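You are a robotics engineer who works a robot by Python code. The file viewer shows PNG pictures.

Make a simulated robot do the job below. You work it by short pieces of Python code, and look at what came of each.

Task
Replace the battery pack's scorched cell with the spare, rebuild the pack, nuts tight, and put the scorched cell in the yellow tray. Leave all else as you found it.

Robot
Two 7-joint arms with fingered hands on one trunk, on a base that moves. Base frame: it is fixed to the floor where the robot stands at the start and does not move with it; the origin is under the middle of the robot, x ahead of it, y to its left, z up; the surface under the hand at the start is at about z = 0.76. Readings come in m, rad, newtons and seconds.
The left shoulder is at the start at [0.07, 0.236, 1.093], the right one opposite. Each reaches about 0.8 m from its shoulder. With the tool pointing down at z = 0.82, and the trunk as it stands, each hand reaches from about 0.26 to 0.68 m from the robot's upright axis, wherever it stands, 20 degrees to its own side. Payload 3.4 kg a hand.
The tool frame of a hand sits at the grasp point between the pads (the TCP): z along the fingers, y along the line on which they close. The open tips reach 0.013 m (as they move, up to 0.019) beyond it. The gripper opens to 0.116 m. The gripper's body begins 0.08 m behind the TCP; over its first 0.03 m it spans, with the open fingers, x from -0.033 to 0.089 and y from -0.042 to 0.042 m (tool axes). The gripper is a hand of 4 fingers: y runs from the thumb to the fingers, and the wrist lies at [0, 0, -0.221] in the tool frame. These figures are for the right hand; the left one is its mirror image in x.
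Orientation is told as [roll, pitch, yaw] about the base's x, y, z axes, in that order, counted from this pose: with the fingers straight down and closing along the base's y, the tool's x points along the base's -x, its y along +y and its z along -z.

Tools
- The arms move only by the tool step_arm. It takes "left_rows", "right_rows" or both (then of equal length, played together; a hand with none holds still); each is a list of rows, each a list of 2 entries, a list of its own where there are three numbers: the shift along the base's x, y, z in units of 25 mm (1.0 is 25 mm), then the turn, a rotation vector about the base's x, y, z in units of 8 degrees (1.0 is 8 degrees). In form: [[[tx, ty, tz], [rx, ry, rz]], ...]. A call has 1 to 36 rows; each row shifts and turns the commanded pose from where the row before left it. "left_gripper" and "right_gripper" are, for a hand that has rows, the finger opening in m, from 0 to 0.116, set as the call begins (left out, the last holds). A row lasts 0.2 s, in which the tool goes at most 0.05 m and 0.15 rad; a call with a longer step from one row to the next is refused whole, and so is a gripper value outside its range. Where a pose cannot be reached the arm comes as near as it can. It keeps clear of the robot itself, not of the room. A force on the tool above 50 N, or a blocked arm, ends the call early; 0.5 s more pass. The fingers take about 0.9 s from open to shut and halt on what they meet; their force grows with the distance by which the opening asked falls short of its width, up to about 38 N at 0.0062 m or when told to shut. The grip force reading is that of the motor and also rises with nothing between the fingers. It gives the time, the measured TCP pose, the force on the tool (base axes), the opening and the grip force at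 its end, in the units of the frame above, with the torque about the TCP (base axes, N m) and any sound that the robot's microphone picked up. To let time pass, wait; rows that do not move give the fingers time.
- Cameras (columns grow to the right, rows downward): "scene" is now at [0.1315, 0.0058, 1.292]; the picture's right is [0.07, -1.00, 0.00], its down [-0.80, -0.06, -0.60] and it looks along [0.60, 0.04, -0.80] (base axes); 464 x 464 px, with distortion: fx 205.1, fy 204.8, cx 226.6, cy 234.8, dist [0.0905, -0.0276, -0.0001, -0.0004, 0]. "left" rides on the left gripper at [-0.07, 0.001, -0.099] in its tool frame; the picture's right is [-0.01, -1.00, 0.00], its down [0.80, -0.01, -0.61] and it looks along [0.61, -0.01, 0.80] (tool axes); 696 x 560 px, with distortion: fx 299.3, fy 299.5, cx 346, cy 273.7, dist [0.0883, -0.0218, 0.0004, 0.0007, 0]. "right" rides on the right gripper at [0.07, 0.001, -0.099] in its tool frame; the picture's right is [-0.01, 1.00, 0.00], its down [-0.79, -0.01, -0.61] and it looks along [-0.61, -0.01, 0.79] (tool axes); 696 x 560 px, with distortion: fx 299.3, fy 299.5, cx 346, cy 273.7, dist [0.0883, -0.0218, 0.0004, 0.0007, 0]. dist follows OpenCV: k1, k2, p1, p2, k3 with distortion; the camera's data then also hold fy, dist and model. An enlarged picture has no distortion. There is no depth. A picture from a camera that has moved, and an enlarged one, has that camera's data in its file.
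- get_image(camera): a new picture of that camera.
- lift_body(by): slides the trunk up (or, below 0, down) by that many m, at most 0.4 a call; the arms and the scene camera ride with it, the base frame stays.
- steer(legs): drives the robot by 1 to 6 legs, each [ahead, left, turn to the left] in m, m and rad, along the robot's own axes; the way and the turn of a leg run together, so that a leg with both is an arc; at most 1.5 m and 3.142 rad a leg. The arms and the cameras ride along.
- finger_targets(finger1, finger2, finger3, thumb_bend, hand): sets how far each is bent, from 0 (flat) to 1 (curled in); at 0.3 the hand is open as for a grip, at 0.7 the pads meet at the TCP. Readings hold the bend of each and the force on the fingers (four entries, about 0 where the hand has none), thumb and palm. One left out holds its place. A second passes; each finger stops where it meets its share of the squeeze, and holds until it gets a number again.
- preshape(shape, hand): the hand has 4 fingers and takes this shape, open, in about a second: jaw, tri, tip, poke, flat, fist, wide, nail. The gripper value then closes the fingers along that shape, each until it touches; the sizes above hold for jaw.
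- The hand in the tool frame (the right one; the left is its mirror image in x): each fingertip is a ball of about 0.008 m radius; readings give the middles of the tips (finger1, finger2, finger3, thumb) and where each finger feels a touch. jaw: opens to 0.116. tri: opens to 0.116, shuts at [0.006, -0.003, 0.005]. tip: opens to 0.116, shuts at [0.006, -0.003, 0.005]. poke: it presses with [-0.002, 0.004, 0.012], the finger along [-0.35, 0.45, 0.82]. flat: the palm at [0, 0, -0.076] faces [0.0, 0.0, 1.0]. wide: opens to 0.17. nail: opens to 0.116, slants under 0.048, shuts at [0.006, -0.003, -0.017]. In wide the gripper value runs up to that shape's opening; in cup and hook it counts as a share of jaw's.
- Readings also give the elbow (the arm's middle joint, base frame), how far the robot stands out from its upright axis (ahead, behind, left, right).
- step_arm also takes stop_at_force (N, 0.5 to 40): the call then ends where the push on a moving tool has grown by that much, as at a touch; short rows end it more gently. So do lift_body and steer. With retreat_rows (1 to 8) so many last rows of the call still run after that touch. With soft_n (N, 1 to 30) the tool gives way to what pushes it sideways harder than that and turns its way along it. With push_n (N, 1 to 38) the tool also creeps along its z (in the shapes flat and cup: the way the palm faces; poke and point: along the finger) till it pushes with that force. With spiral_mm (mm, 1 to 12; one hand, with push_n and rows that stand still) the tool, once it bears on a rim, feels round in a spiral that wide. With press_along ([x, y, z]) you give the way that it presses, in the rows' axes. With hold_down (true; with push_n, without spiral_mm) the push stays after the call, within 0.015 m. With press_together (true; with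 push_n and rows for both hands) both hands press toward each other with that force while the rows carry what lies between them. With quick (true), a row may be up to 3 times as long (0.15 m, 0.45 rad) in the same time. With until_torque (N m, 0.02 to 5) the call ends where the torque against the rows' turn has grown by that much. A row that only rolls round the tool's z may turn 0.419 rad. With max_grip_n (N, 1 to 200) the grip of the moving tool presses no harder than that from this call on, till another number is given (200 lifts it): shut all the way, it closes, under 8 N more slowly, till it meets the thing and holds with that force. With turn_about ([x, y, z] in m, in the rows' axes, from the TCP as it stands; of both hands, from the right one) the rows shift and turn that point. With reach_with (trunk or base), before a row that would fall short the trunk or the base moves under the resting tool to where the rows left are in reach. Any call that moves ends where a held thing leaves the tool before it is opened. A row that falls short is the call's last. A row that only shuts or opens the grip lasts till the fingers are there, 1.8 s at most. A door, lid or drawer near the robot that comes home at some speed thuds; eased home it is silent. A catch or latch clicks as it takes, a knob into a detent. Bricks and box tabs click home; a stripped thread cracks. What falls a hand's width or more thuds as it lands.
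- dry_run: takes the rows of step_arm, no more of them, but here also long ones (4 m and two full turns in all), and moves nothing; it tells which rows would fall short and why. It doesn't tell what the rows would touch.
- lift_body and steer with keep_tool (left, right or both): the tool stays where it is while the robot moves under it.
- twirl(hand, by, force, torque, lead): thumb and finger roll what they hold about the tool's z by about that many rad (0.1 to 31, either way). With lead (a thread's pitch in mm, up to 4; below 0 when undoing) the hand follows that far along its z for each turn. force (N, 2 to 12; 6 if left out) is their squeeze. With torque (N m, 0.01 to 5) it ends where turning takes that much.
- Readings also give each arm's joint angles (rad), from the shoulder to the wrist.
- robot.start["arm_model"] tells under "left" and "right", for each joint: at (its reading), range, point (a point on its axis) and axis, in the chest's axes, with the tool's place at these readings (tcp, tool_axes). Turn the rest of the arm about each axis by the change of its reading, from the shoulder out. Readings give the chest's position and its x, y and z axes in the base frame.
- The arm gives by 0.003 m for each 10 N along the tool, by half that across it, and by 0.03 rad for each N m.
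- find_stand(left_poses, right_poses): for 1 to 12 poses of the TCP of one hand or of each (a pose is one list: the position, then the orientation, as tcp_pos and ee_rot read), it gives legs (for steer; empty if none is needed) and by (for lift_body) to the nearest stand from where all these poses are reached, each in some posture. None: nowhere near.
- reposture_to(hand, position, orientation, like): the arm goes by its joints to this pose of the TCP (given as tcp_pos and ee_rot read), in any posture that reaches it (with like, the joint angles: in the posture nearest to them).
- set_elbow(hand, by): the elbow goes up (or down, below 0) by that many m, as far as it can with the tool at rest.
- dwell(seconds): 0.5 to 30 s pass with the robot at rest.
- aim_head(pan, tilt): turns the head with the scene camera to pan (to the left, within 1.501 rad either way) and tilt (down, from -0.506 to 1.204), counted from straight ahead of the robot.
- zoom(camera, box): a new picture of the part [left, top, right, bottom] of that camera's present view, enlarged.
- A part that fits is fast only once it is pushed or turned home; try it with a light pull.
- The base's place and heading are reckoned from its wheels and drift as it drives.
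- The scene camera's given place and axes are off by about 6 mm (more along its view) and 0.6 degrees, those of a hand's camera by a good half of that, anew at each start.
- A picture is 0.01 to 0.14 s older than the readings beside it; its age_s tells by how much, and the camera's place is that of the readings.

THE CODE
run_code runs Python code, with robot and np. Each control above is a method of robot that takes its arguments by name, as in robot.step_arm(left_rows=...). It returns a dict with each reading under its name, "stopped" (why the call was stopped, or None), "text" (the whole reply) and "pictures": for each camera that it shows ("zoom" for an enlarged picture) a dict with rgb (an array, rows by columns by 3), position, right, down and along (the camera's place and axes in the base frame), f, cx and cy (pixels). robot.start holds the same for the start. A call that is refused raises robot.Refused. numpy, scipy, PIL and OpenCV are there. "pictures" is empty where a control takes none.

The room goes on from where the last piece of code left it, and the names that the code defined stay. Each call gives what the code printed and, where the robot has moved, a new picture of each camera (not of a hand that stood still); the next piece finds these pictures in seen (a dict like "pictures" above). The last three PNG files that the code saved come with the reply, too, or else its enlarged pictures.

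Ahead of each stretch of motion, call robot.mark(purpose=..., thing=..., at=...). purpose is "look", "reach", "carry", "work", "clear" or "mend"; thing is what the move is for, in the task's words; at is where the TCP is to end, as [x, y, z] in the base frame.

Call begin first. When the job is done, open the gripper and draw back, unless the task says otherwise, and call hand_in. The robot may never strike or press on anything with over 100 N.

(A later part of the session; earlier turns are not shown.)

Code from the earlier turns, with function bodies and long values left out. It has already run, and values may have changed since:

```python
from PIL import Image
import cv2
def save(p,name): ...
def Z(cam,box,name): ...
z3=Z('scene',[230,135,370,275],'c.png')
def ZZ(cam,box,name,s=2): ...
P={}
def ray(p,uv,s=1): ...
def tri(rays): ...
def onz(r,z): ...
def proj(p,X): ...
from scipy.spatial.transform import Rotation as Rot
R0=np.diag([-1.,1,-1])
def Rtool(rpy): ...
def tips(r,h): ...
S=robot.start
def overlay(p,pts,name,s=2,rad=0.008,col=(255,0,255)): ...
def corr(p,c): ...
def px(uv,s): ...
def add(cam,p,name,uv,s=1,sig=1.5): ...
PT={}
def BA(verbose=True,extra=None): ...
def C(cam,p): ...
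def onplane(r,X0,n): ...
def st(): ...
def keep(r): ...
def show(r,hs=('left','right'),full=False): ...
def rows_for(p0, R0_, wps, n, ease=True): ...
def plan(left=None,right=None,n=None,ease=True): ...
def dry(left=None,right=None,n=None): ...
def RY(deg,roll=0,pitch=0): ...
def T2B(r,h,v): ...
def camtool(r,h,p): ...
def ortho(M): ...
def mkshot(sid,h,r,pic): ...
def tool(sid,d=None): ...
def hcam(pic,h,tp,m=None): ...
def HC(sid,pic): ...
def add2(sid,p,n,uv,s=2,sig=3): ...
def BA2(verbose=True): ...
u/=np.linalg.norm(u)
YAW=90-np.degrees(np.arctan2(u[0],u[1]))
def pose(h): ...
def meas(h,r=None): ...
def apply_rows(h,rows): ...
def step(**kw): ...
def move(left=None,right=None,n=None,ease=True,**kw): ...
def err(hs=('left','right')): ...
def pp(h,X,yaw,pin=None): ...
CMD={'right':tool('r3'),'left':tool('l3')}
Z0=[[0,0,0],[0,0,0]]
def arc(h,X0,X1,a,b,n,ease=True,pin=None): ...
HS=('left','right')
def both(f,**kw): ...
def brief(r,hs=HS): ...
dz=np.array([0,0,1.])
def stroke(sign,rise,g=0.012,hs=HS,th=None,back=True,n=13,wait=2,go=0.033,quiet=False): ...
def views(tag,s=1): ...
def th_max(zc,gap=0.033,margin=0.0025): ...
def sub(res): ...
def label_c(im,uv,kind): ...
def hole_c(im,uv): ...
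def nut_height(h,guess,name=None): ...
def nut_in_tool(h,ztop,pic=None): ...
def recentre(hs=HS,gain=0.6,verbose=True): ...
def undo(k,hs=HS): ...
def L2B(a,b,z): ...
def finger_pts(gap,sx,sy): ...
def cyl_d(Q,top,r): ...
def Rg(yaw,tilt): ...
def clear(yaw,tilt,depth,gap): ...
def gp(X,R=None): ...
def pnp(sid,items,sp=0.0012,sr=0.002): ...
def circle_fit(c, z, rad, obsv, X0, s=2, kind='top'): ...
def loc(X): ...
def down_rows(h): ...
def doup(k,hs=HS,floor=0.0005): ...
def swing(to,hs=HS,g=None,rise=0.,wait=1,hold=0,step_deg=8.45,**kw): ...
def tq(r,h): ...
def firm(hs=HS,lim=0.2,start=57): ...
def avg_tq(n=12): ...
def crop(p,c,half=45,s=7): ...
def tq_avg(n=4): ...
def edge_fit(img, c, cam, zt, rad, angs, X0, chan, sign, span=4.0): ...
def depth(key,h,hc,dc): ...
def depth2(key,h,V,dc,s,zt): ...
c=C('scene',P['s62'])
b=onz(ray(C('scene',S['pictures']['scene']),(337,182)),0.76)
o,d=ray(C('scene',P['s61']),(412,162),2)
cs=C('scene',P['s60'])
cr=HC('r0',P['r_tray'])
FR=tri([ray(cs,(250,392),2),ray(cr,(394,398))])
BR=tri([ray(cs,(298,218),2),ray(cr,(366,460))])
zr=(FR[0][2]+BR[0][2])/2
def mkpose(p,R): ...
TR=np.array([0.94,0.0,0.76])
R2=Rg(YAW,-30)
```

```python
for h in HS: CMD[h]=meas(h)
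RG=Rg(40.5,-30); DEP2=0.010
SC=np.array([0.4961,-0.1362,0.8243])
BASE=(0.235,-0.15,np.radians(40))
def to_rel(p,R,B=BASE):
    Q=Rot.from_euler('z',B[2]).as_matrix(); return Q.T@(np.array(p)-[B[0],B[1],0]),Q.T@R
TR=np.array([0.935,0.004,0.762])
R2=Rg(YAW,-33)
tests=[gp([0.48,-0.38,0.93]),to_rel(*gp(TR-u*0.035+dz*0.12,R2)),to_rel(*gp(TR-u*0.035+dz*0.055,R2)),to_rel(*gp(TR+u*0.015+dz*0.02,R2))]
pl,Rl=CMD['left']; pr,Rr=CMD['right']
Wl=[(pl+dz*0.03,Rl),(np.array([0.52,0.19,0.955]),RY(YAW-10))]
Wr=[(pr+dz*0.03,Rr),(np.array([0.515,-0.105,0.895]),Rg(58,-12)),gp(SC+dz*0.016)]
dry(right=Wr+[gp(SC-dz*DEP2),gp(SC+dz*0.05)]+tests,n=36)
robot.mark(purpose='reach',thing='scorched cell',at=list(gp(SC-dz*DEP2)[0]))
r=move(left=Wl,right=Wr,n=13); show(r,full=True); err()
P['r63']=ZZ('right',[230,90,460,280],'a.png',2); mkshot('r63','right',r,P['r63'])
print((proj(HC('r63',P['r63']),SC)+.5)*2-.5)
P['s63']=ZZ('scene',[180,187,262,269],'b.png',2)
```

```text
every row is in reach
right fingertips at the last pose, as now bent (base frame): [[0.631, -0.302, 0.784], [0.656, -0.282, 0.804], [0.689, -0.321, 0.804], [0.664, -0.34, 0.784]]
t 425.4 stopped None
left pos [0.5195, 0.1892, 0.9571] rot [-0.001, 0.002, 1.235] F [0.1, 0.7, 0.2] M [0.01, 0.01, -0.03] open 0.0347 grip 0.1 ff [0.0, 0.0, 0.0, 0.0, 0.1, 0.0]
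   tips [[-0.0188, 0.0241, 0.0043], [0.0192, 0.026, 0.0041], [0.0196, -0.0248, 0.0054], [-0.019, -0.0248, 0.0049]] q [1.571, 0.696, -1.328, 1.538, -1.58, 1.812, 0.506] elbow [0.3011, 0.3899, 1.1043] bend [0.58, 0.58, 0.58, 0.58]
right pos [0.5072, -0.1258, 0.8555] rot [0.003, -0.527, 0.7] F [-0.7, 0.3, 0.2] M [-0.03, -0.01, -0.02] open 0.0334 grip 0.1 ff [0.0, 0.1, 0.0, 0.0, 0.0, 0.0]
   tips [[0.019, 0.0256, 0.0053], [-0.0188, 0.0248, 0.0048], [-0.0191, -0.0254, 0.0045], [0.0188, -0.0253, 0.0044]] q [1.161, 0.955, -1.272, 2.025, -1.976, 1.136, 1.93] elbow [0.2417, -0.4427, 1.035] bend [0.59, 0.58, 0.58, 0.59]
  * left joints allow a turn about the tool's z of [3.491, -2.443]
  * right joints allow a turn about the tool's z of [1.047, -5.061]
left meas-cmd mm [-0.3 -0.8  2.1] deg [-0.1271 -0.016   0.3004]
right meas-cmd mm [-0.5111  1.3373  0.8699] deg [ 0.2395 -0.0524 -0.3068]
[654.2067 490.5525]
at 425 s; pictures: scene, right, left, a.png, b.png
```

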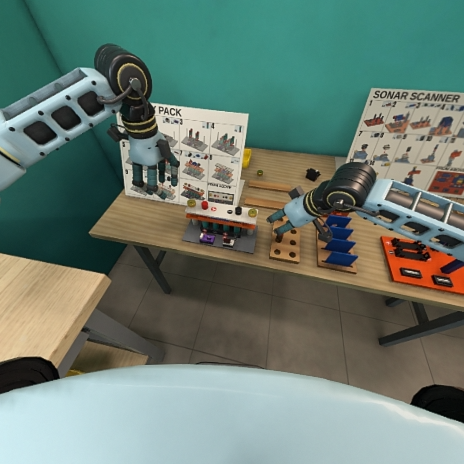

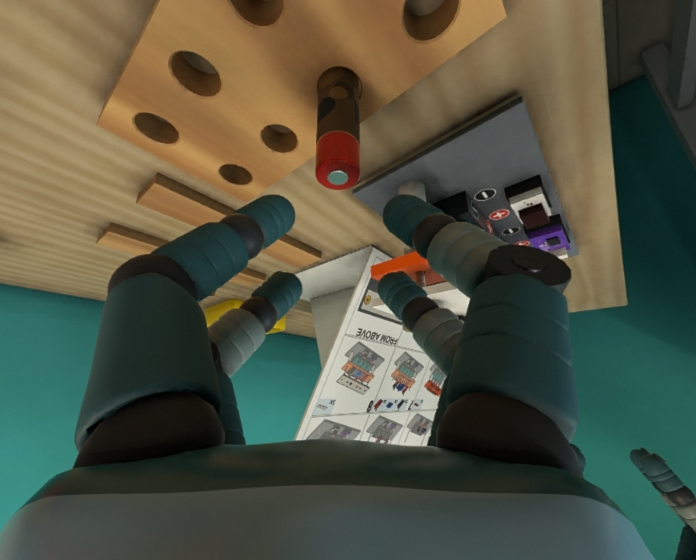

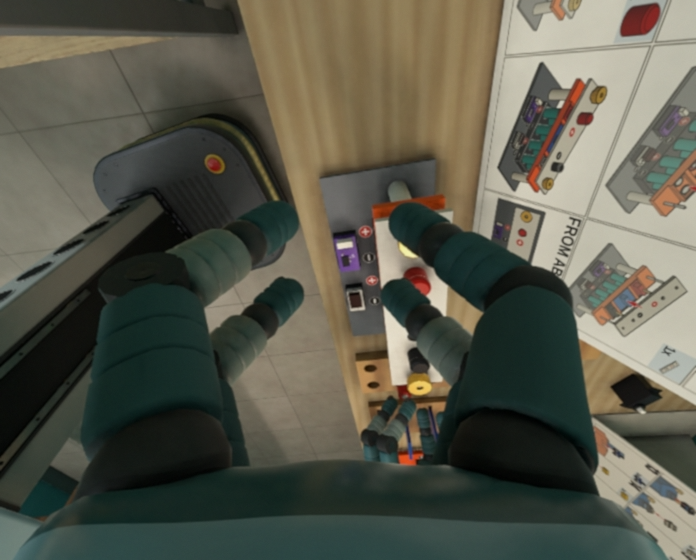

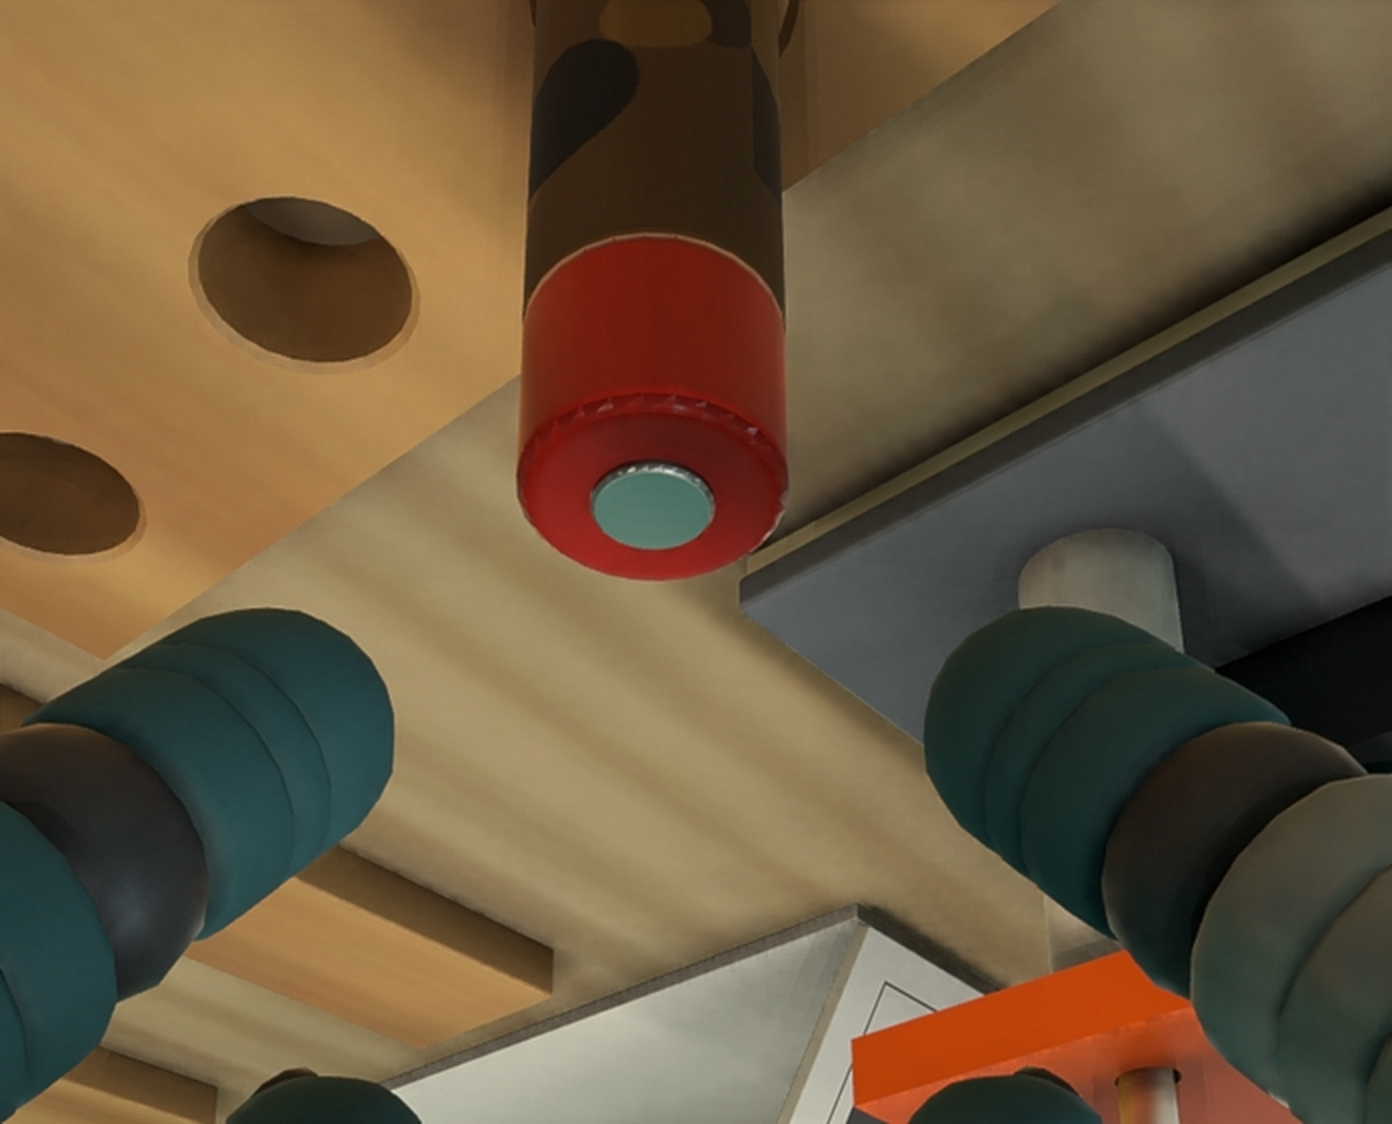

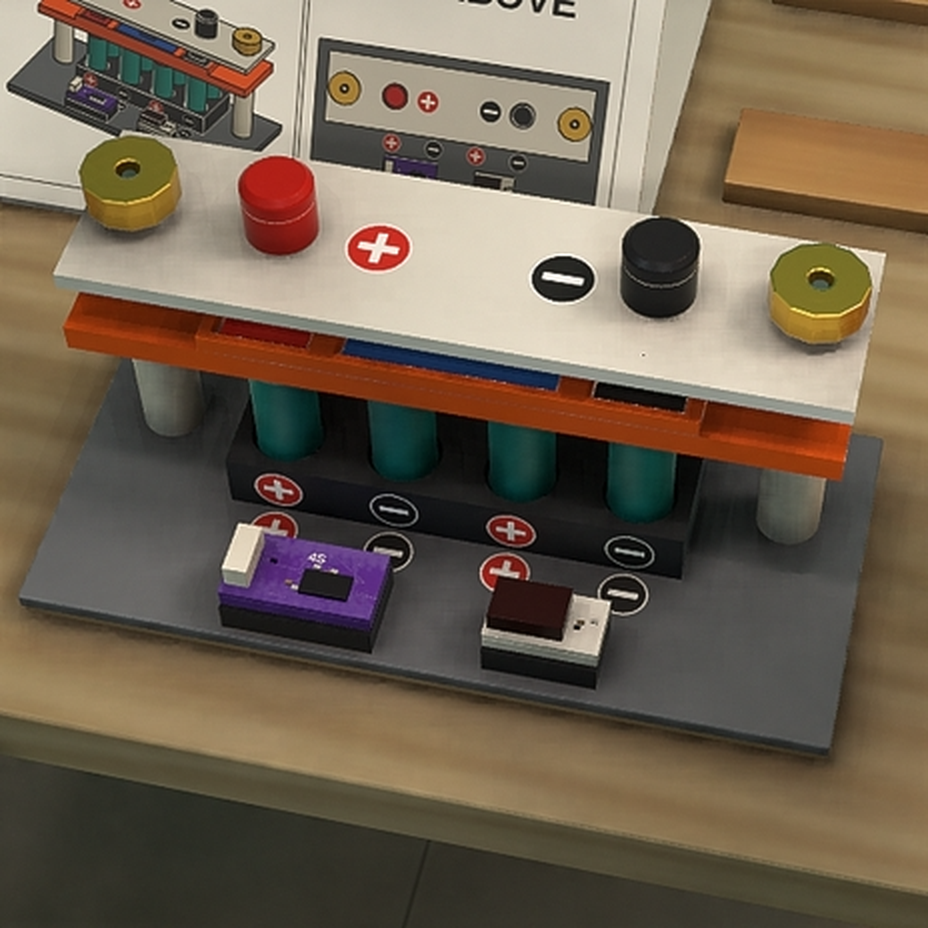

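```python
import inspect
print(CMD['right'], meas('right'), SC, DEP2, TR, BASE)
```

```text
(array([ 0.5067, -0.1271,  0.8541]), array([[-0.6585, -0.6494,  0.3802],
       [-0.5624,  0.7604,  0.3247],
       [-0.5   , -0.    , -0.866 ]])) (array([ 0.5062, -0.1258,  0.855 ]), array([[-0.6611, -0.6454,  0.3827],
       [-0.5568,  0.7639,  0.3263],
       [-0.5029,  0.0026, -0.8643]])) [ 0.4961 -0.1362  0.8243] 0.01 [0.935 0.004 0.762] (0.235, -0.15, np.float64(0.6981317007977318))
at 425 s; pictures: none, as the robot has not moved
```

```python
r=robot.get_image(camera='right'); Image.fromarray(r['pictures']['right']['rgb']).resize((1392,1120),Image.LANCZOS).save('a.png')
r=robot.get_image(camera='scene'); Image.fromarray(r['pictures']['scene']['rgb']).resize((1392,1392),Image.LANCZOS).save('b.png')
Image.fromarray(P['r63']['rgb']).resize((P['r63']['rgb'].shape[1]*2,P['r63']['rgb'].shape[0]*2),Image.LANCZOS).save('c.png')
show(st(),('right',),True)
```

```text
t 425.4 stopped None
right pos [0.5072, -0.1258, 0.8555] rot [0.003, -0.527, 0.7] F [-0.7, 0.3, 0.2] M [-0.03, -0.01, -0.02] open 0.0334 grip 0.1 ff [0.0, 0.1, 0.0, 0.0, 0.0, 0.0]
   tips [[0.019, 0.0256, 0.0053], [-0.0188, 0.0248, 0.0048], [-0.0191, -0.0254, 0.0045], [0.0188, -0.0253, 0.0044]] q [1.161, 0.955, -1.272, 2.025, -1.976, 1.136, 1.93] elbow [0.2417, -0.4427, 1.035] bend [0.59, 0.58, 0.58, 0.59]
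  * left joints allow a turn about the tool's z of [3.491, -2.443]
  * right joints allow a turn about the tool's z of [1.047, -5.061]
  * left_mean force [0.08, -0.13, 0.46]
  * right_mean force [-0.28, -1.19, -0.24]
  * fingers rolled 0.0
  * strokes 0
  * left_touch [None, [0.0179, 0.0133, 0.0045], [0.0189, -0.0138, 0.0046], None]
  * right_touch [None, [-0.0196, 0.0129, 0.0044], [-0.0187, -0.011, 0.0043], None]
  * stopped in row 6 (right hand) the force on the tool changed by as much as was asked; the commanded pose now lies on the row's line, as far along as the tool got
  * stopped in row 9 (right hand) the force on the tool changed by as much as was asked; the commanded pose now lies on the row's line, as far along as the tool got
  * stopped in row 10 (right hand) the force on the tool changed by as much as was asked; the commanded pose now lies on the row's line, as far along as the tool got
  * stopped in row 8 (left hand) the torque grew by the amount asked; the commanded pose is now the measured one
at 425 s; pictures: a.png, b.png, c.png
```

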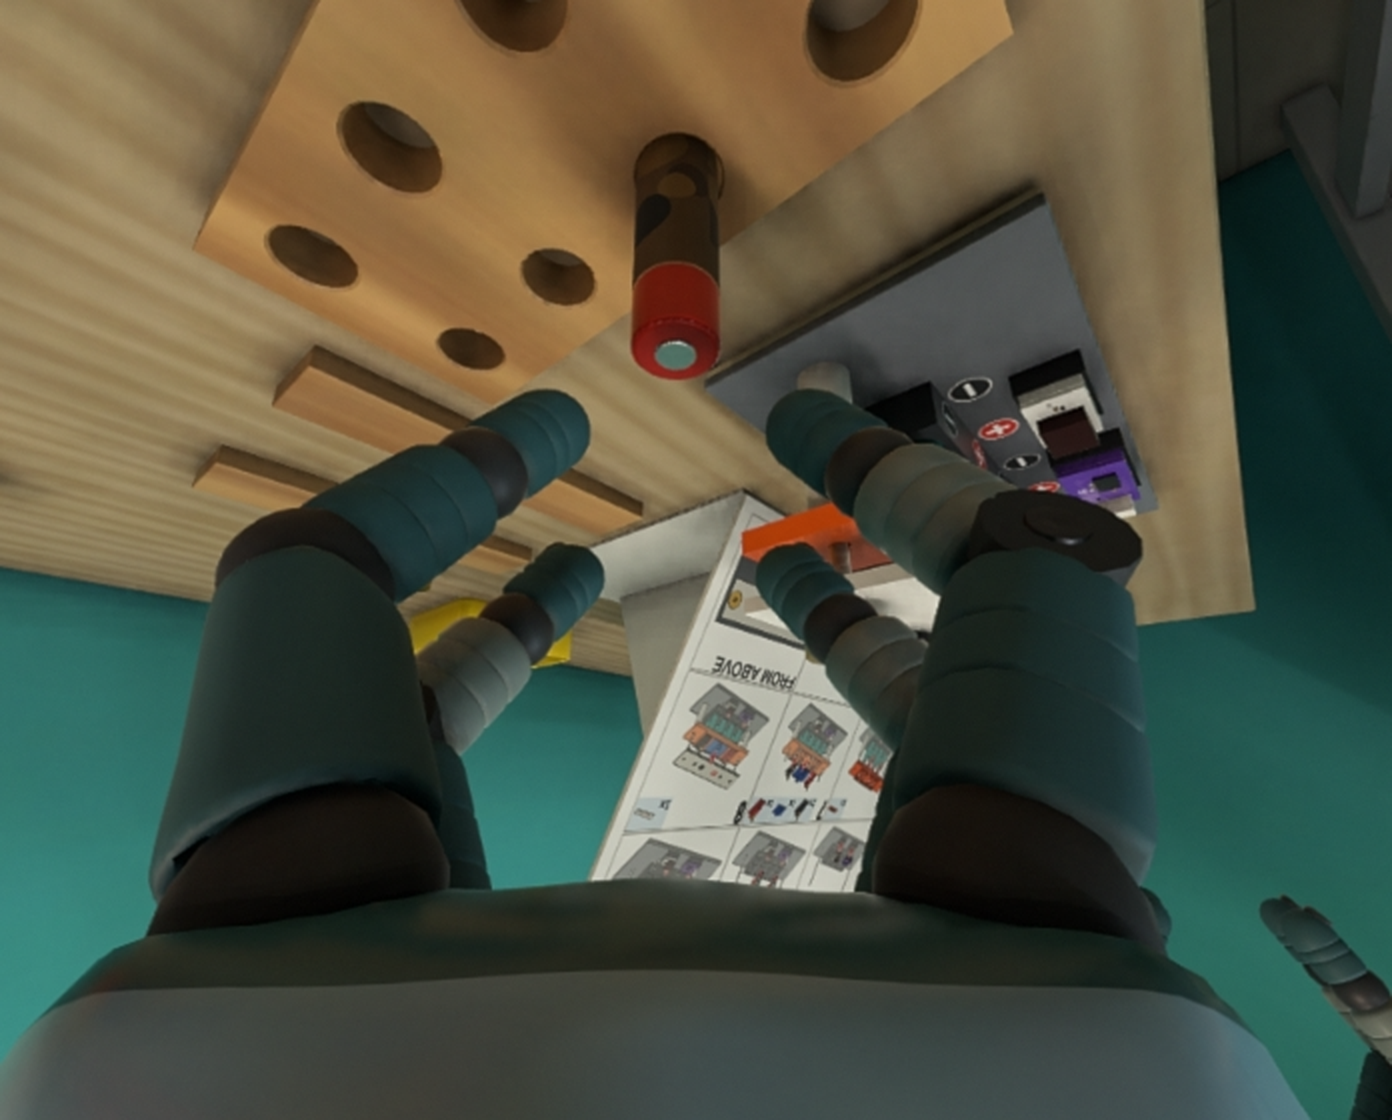

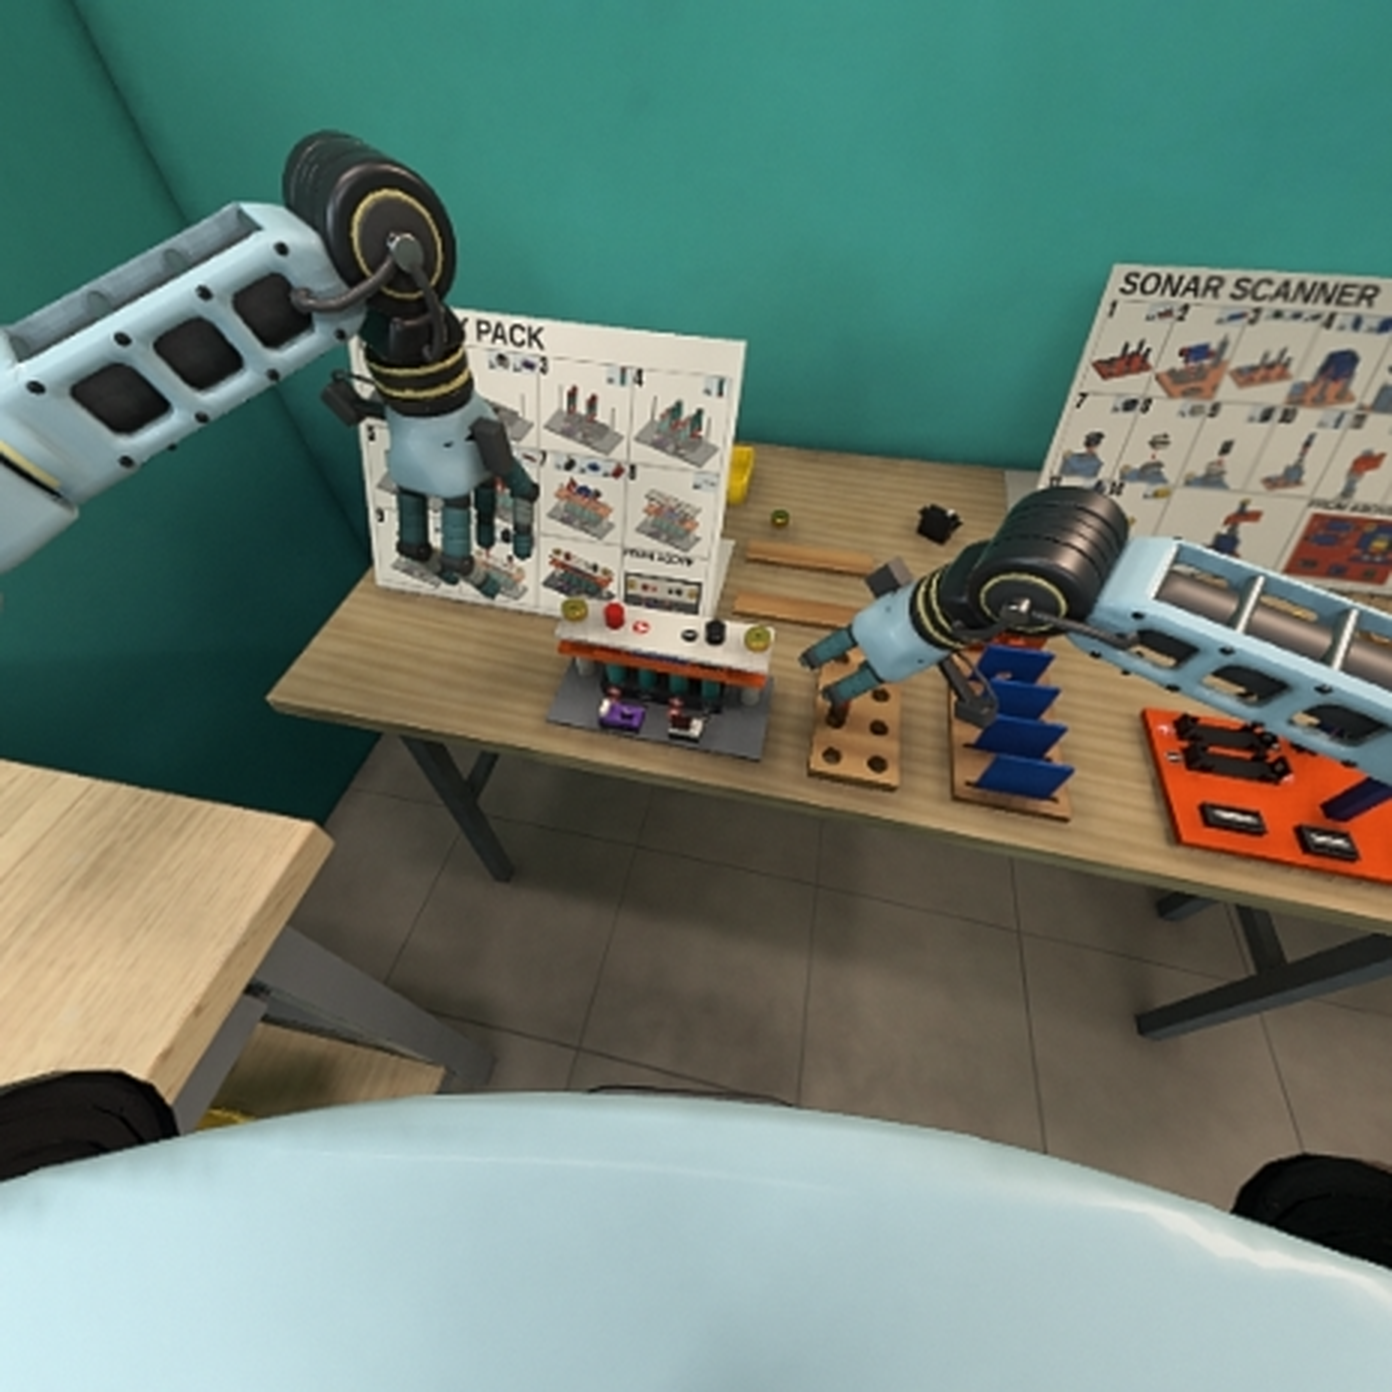

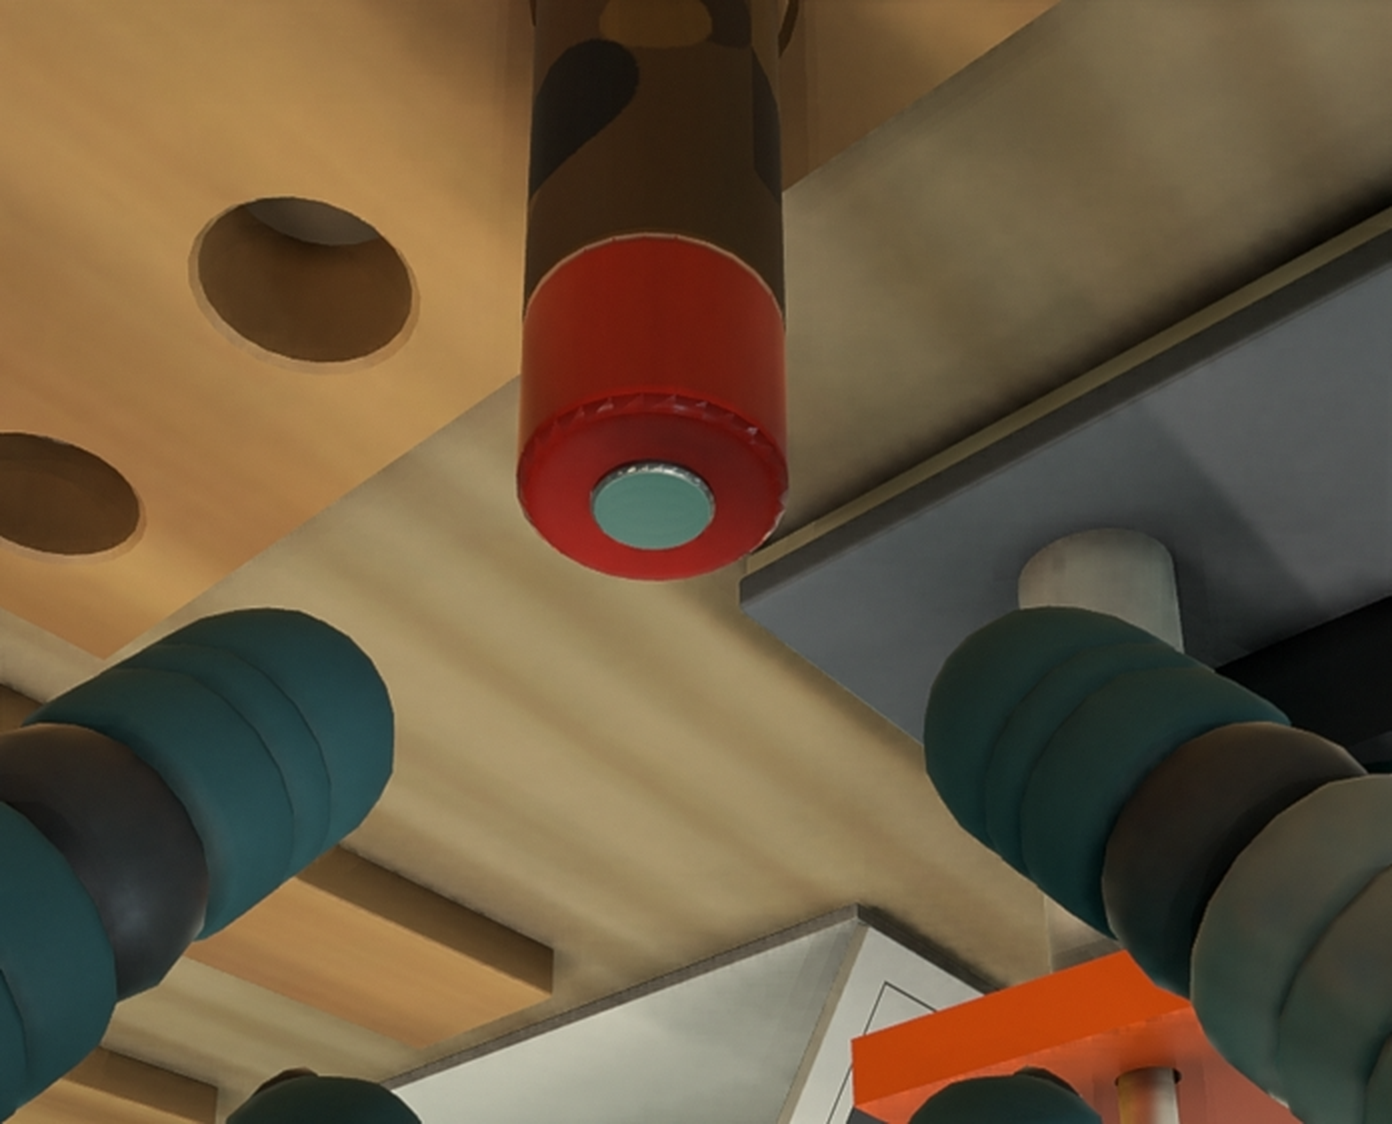

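```python
tp=pnp('r63',[(P['r63'],SC,(654,509),2,2),(P['r63'],PT['h3L'],(304,285),2,5)])
print(tp[0], CMD['right'][0])
CMD['right']=(tp[0],CMD['right'][1])
robot.mark(purpose='reach',thing='scorched cell',at=list(map(float,gp(SC-dz*DEP2)[0])))
r=move(right=[gp(SC-dz*DEP2)],n=4); brief(r,('right',))
r=step(right_rows=[Z0]*5,right_gripper=0.008,max_grip_n=16); brief(r,('right',))
print(r['right_fingertips'], r.get('right_touch'))
P['r64']=ZZ('right',[250,120,450,280],'z.png')
```

```text
pnp d [-0.586  -0.4636 -0.8725] [-0.003  -0.0126  0.0002] res [ 0.1 -0.2 -0.2  0.3]
[ 0.5068 -0.1266  0.8548] [ 0.5067 -0.1271  0.8541]
t 426.8 None | r F[-0.9, -0.1, -0.7] M[-0.02, -0.03, -0.02] ff[0.0, 0.0, 0.1, 0.1] o0.0334 z0.8288
t 428.6 None | r F[0.0, -0.1, 0.3] M[0.01, -0.02, -0.03] ff[15.7, 0.0, 0.0, 0.1] o0.0114 z0.8284
[[0.0183, 0.0158, 0.0052], [-0.019, 0.0054, 0.0001], [-0.0177, -0.0068, 0.0014], [0.0184, -0.0115, 0.0038]] [[0.018, 0.0115, 0.0055], None, None, [0.0188, -0.0066, 0.0039]]
at 429 s; pictures: scene, right, z.png
```

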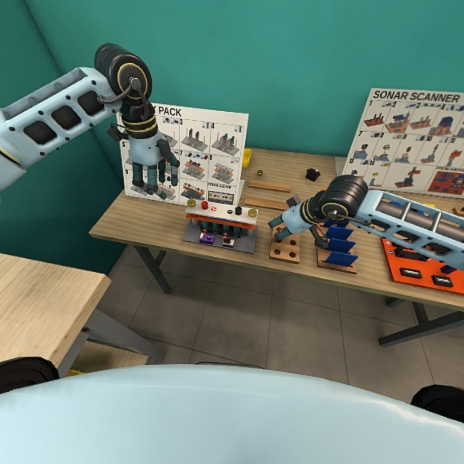

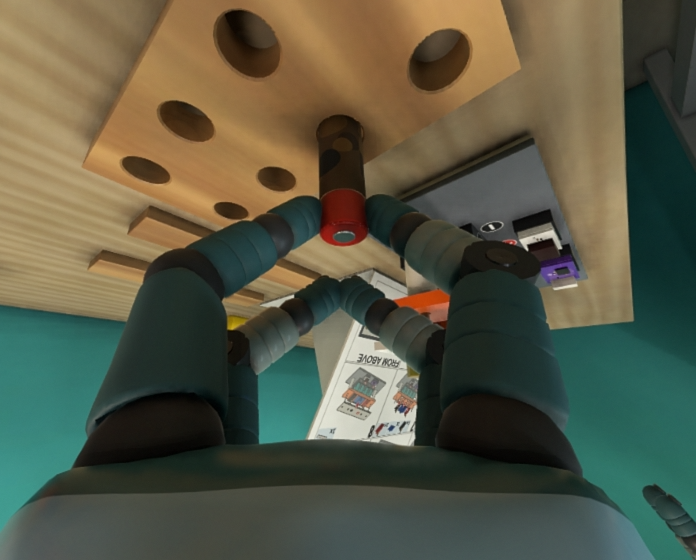

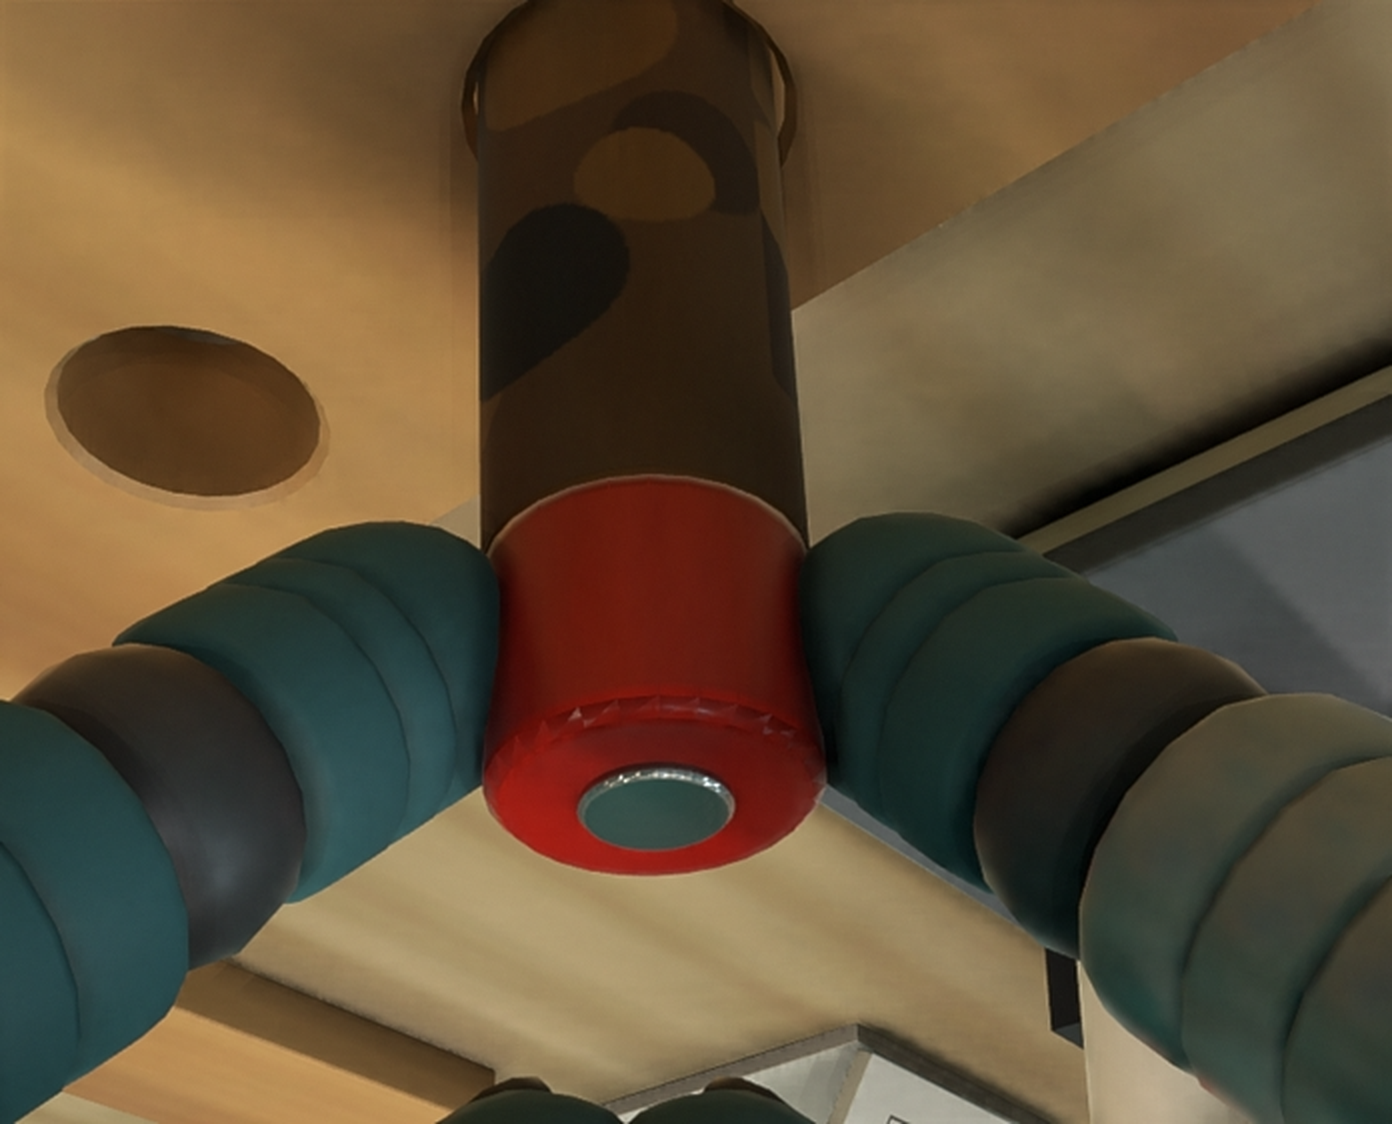

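```python
wps=[gp(SC-dz*DEP2+dz*0.04),gp([0.492,-0.19,0.915]),gp([0.48,-0.38,0.93])]
print(robot.dry_run(**plan(right=wps,n=14))['text'])
robot.mark(purpose='carry',thing='scorched cell',at=list(map(float,gp(TR+dz*0.02,R2)[0])))
r=move(right=wps,n=14); brief(r,('right',))
print(r['right_fingertips'], r.get('right_touch'))
print(r['text'])
```

```text
every row is in reach
right fingertips at the last pose, as now bent (base frame): [[0.471, -0.368, 0.931], [0.501, -0.356, 0.954], [0.508, -0.365, 0.954], [0.489, -0.389, 0.932]]
t 432.6 None | r F[0.3, 0.0, -0.2] M[0.0, -0.03, 0.0] ff[16.2, 0.0, 0.0, 0.0] o0.0115 z0.9436
[[0.0183, 0.0158, 0.0052], [-0.019, 0.0054, 0.0001], [-0.0177, -0.0068, 0.0014], [0.0184, -0.0115, 0.0038]] [[0.0179, 0.0117, 0.0049], None, None, [0.0192, -0.0073, 0.004]]
clock: 432.6
left_tcp_pos: [0.5194, 0.1882, 0.9567]
left_ee_rot: [-0.001, 0.0, 1.235]
left_wrist_force: [0.2, 0.6, 0.2]
left_moment: [0.0, 0.0, -0.03]
left_opening: 0.0347
left_grasp_force: 0.0
left_shape: tip
left_bend: [0.58, 0.58, 0.58, 0.58]
left_finger forces: [0.0, 0.0, 0.0, 0.0, 0.0, 0.0]
left_fingertips: [[-0.0188, 0.0241, 0.0043], [0.0192, 0.026, 0.0041], [0.0196, -0.0248, 0.0054], [-0.019, -0.0248, 0.0049]]
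left_joint angles: [1.573, 0.695, -1.328, 1.536, -1.58, 1.812, 0.506]
left_elbow: [0.3011, 0.3899, 1.1043]
right_tcp_pos: [0.4902, -0.3709, 0.9436]
right_ee_rot: [0.003, -0.527, 0.699]
right_wrist_force: [0.3, 0.0, -0.2]
right_moment: [0.0, -0.03, 0.0]
right_opening: 0.0115
right_grasp_force: 17.0
right_shape: tip
right_bend: [0.65, 0.72, 0.72, 0.66]
right_finger forces: [16.2, 0.0, 0.0, 0.0, 16.1, 0.0]
right_fingertips: [[0.0183, 0.0158, 0.0052], [-0.019, 0.0054, 0.0001], [-0.0177, -0.0068, 0.0014], [0.0184, -0.0115, 0.0038]]
right_touch: [[0.0179, 0.0117, 0.0049], -, -, [0.0192, -0.0073, 0.004]]
right_joint angles: [1.143, 1.534, -1.018, 1.85, -1.346, 1.208, 1.159]
right_elbow: [0.1088, -0.5091, 1.1]
right joints allow a turn about the tool's z of: [1.745, -4.014]
trunk travel left (down, up): [-0.605, 0.335]
robot x, y, heading: [0.0006, -0.0, -0.0]
stands out: [0.586, 0.263, 0.46, 0.568]
chest position: [0.0041, -0.0017, 1.0995]
chest axes: [[1.0, 0.0, -0.0026], [0.0, 1.0, 0.0008], [0.0026, -0.0008, 1.0]]
head pan, tilt: [0.068, 0.925]
at 433 s; pictures: scene, right
```

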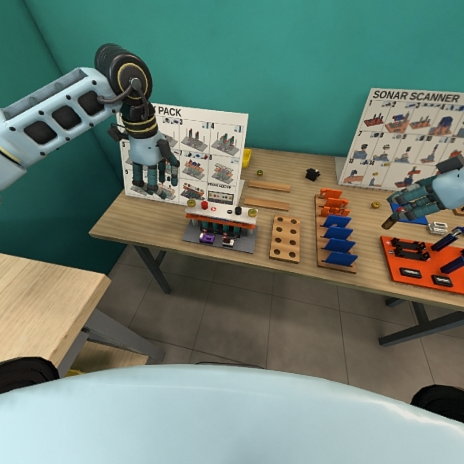

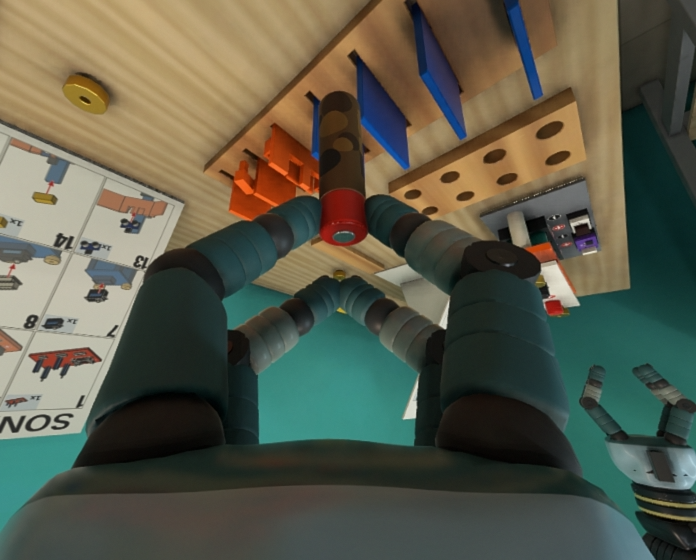

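```python
r=keep(robot.steer(legs=[[0.173,-0.226,0.698]]))
print(r['text'])
```

```text
clock: 435.2
left_tcp_pos: [0.5031, 0.3349, 0.9558]
left_ee_rot: [0.001, 0.001, 1.947]
left_wrist_force: [0.1, 0.0, 0.9]
left_moment: [-0.02, 0.02, 0.01]
left_opening: 0.0347
left_grasp_force: 0.0
left_shape: tip
left_bend: [0.58, 0.58, 0.58, 0.58]
left_finger forces: [0.0, 0.0, 0.0, 0.1, 0.1, 0.0]
left_fingertips: [[-0.0188, 0.0241, 0.0043], [0.0192, 0.026, 0.0041], [0.0196, -0.0248, 0.0054], [-0.019, -0.0248, 0.0049]]
left_joint angles: [1.573, 0.693, -1.328, 1.536, -1.58, 1.812, 0.506]
left_elbow: [0.204, 0.3427, 1.1074]
right_tcp_pos: [0.8481, -0.1093, 0.9436]
right_ee_rot: [0.005, -0.526, 1.41]
right_wrist_force: [-1.5, -0.5, -0.3]
right_moment: [0.0, 0.02, 0.0]
right_opening: 0.011
right_grasp_force: 16.6
right_shape: tip
right_bend: [0.66, 0.72, 0.72, 0.67]
right_finger forces: [15.7, 0.1, 0.0, 0.1, 15.7, 0.1]
right_fingertips: [[0.0186, 0.0154, 0.004], [-0.019, 0.0054, 0.0001], [-0.0177, -0.0068, 0.0014], [0.018, -0.0127, 0.0051]]
right_touch: [[0.0183, 0.0102, 0.0052], -, -, [0.0188, -0.0084, 0.0053]]
right_joint angles: [1.143, 1.532, -1.018, 1.85, -1.346, 1.208, 1.157]
right_elbow: [0.6471, -0.4634, 1.1009]
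trunk travel left (down, up): [-0.606, 0.334]
robot x, y, heading: [0.2299, -0.1481, 0.704]
stands out: [0.586, 0.263, 0.46, 0.568]
chest position: [0.2357, -0.1462, 1.0997]
chest axes: [[0.7579, 0.6523, -0.0032], [-0.6523, 0.7579, 0.0012], [0.0032, 0.0011, 1.0]]
head pan, tilt: [0.068, 0.925]
at 435 s; pictures: scene, right, left
```

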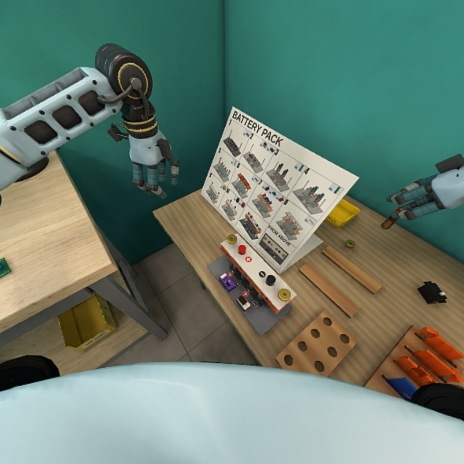

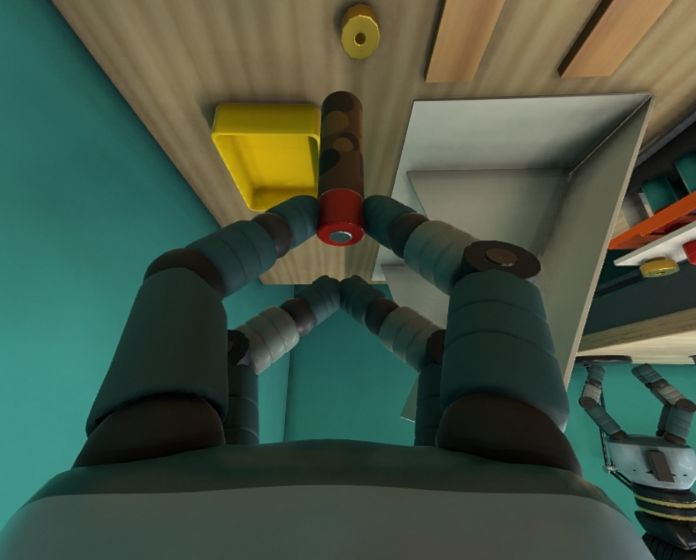

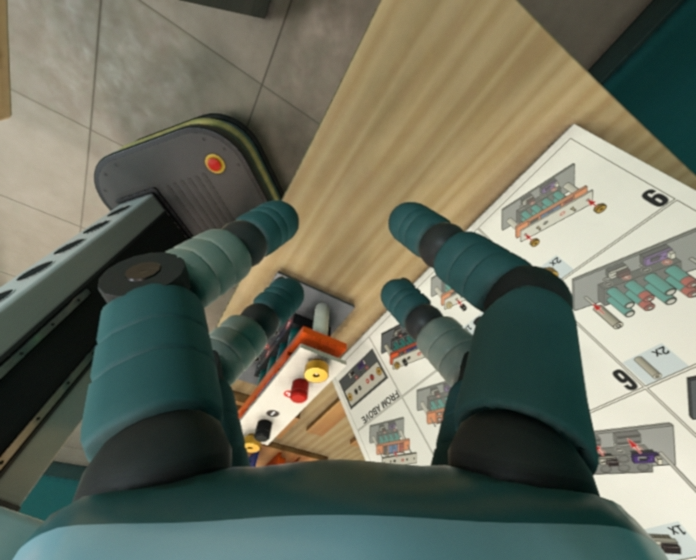

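```python
for h in HS: CMD[h]=meas(h)
r0=st()
P['r65']=ZZ('right',[190,70,390,231],'z1.png'); mkshot('r65','right',r0,P['r65'])
P['s65']=ZZ('scene',[300,170,400,270],'z2.png',3)
P['s66']=ZZ('scene',[190,210,320,340],'z3.png',3)
print(P['r65']['rgb'].shape,P['s65']['rgb'].shape)
print(list(PT.keys()))
```

```text
(562, 696, 3) (464, 464, 3)
['baseBR', 'baseFL', 'baseFR', 'capR', 'covBL', 'covBR', 'covFL', 'covFR', 'h1L', 'h2L', 'h3L', 'h3R', 'h4L', 'h4R', 'nut3', 'nutL', 'nutR', 'plus', 'rackBL', 'rackFL', 'rackFR', 's1BL', 's1BR', 's1FL', 's1FR', 's2BL', 's2BR', 's2FL', 'spare', 'trayBR', 'orBR', 'orFR', 'orBRb', 'orFRb', 'orBL', 'orFL', 'orBLb', 'orFLb', 'baseBL', 'minus']
at 435 s; pictures: z1.png, z2.png, z3.png
```

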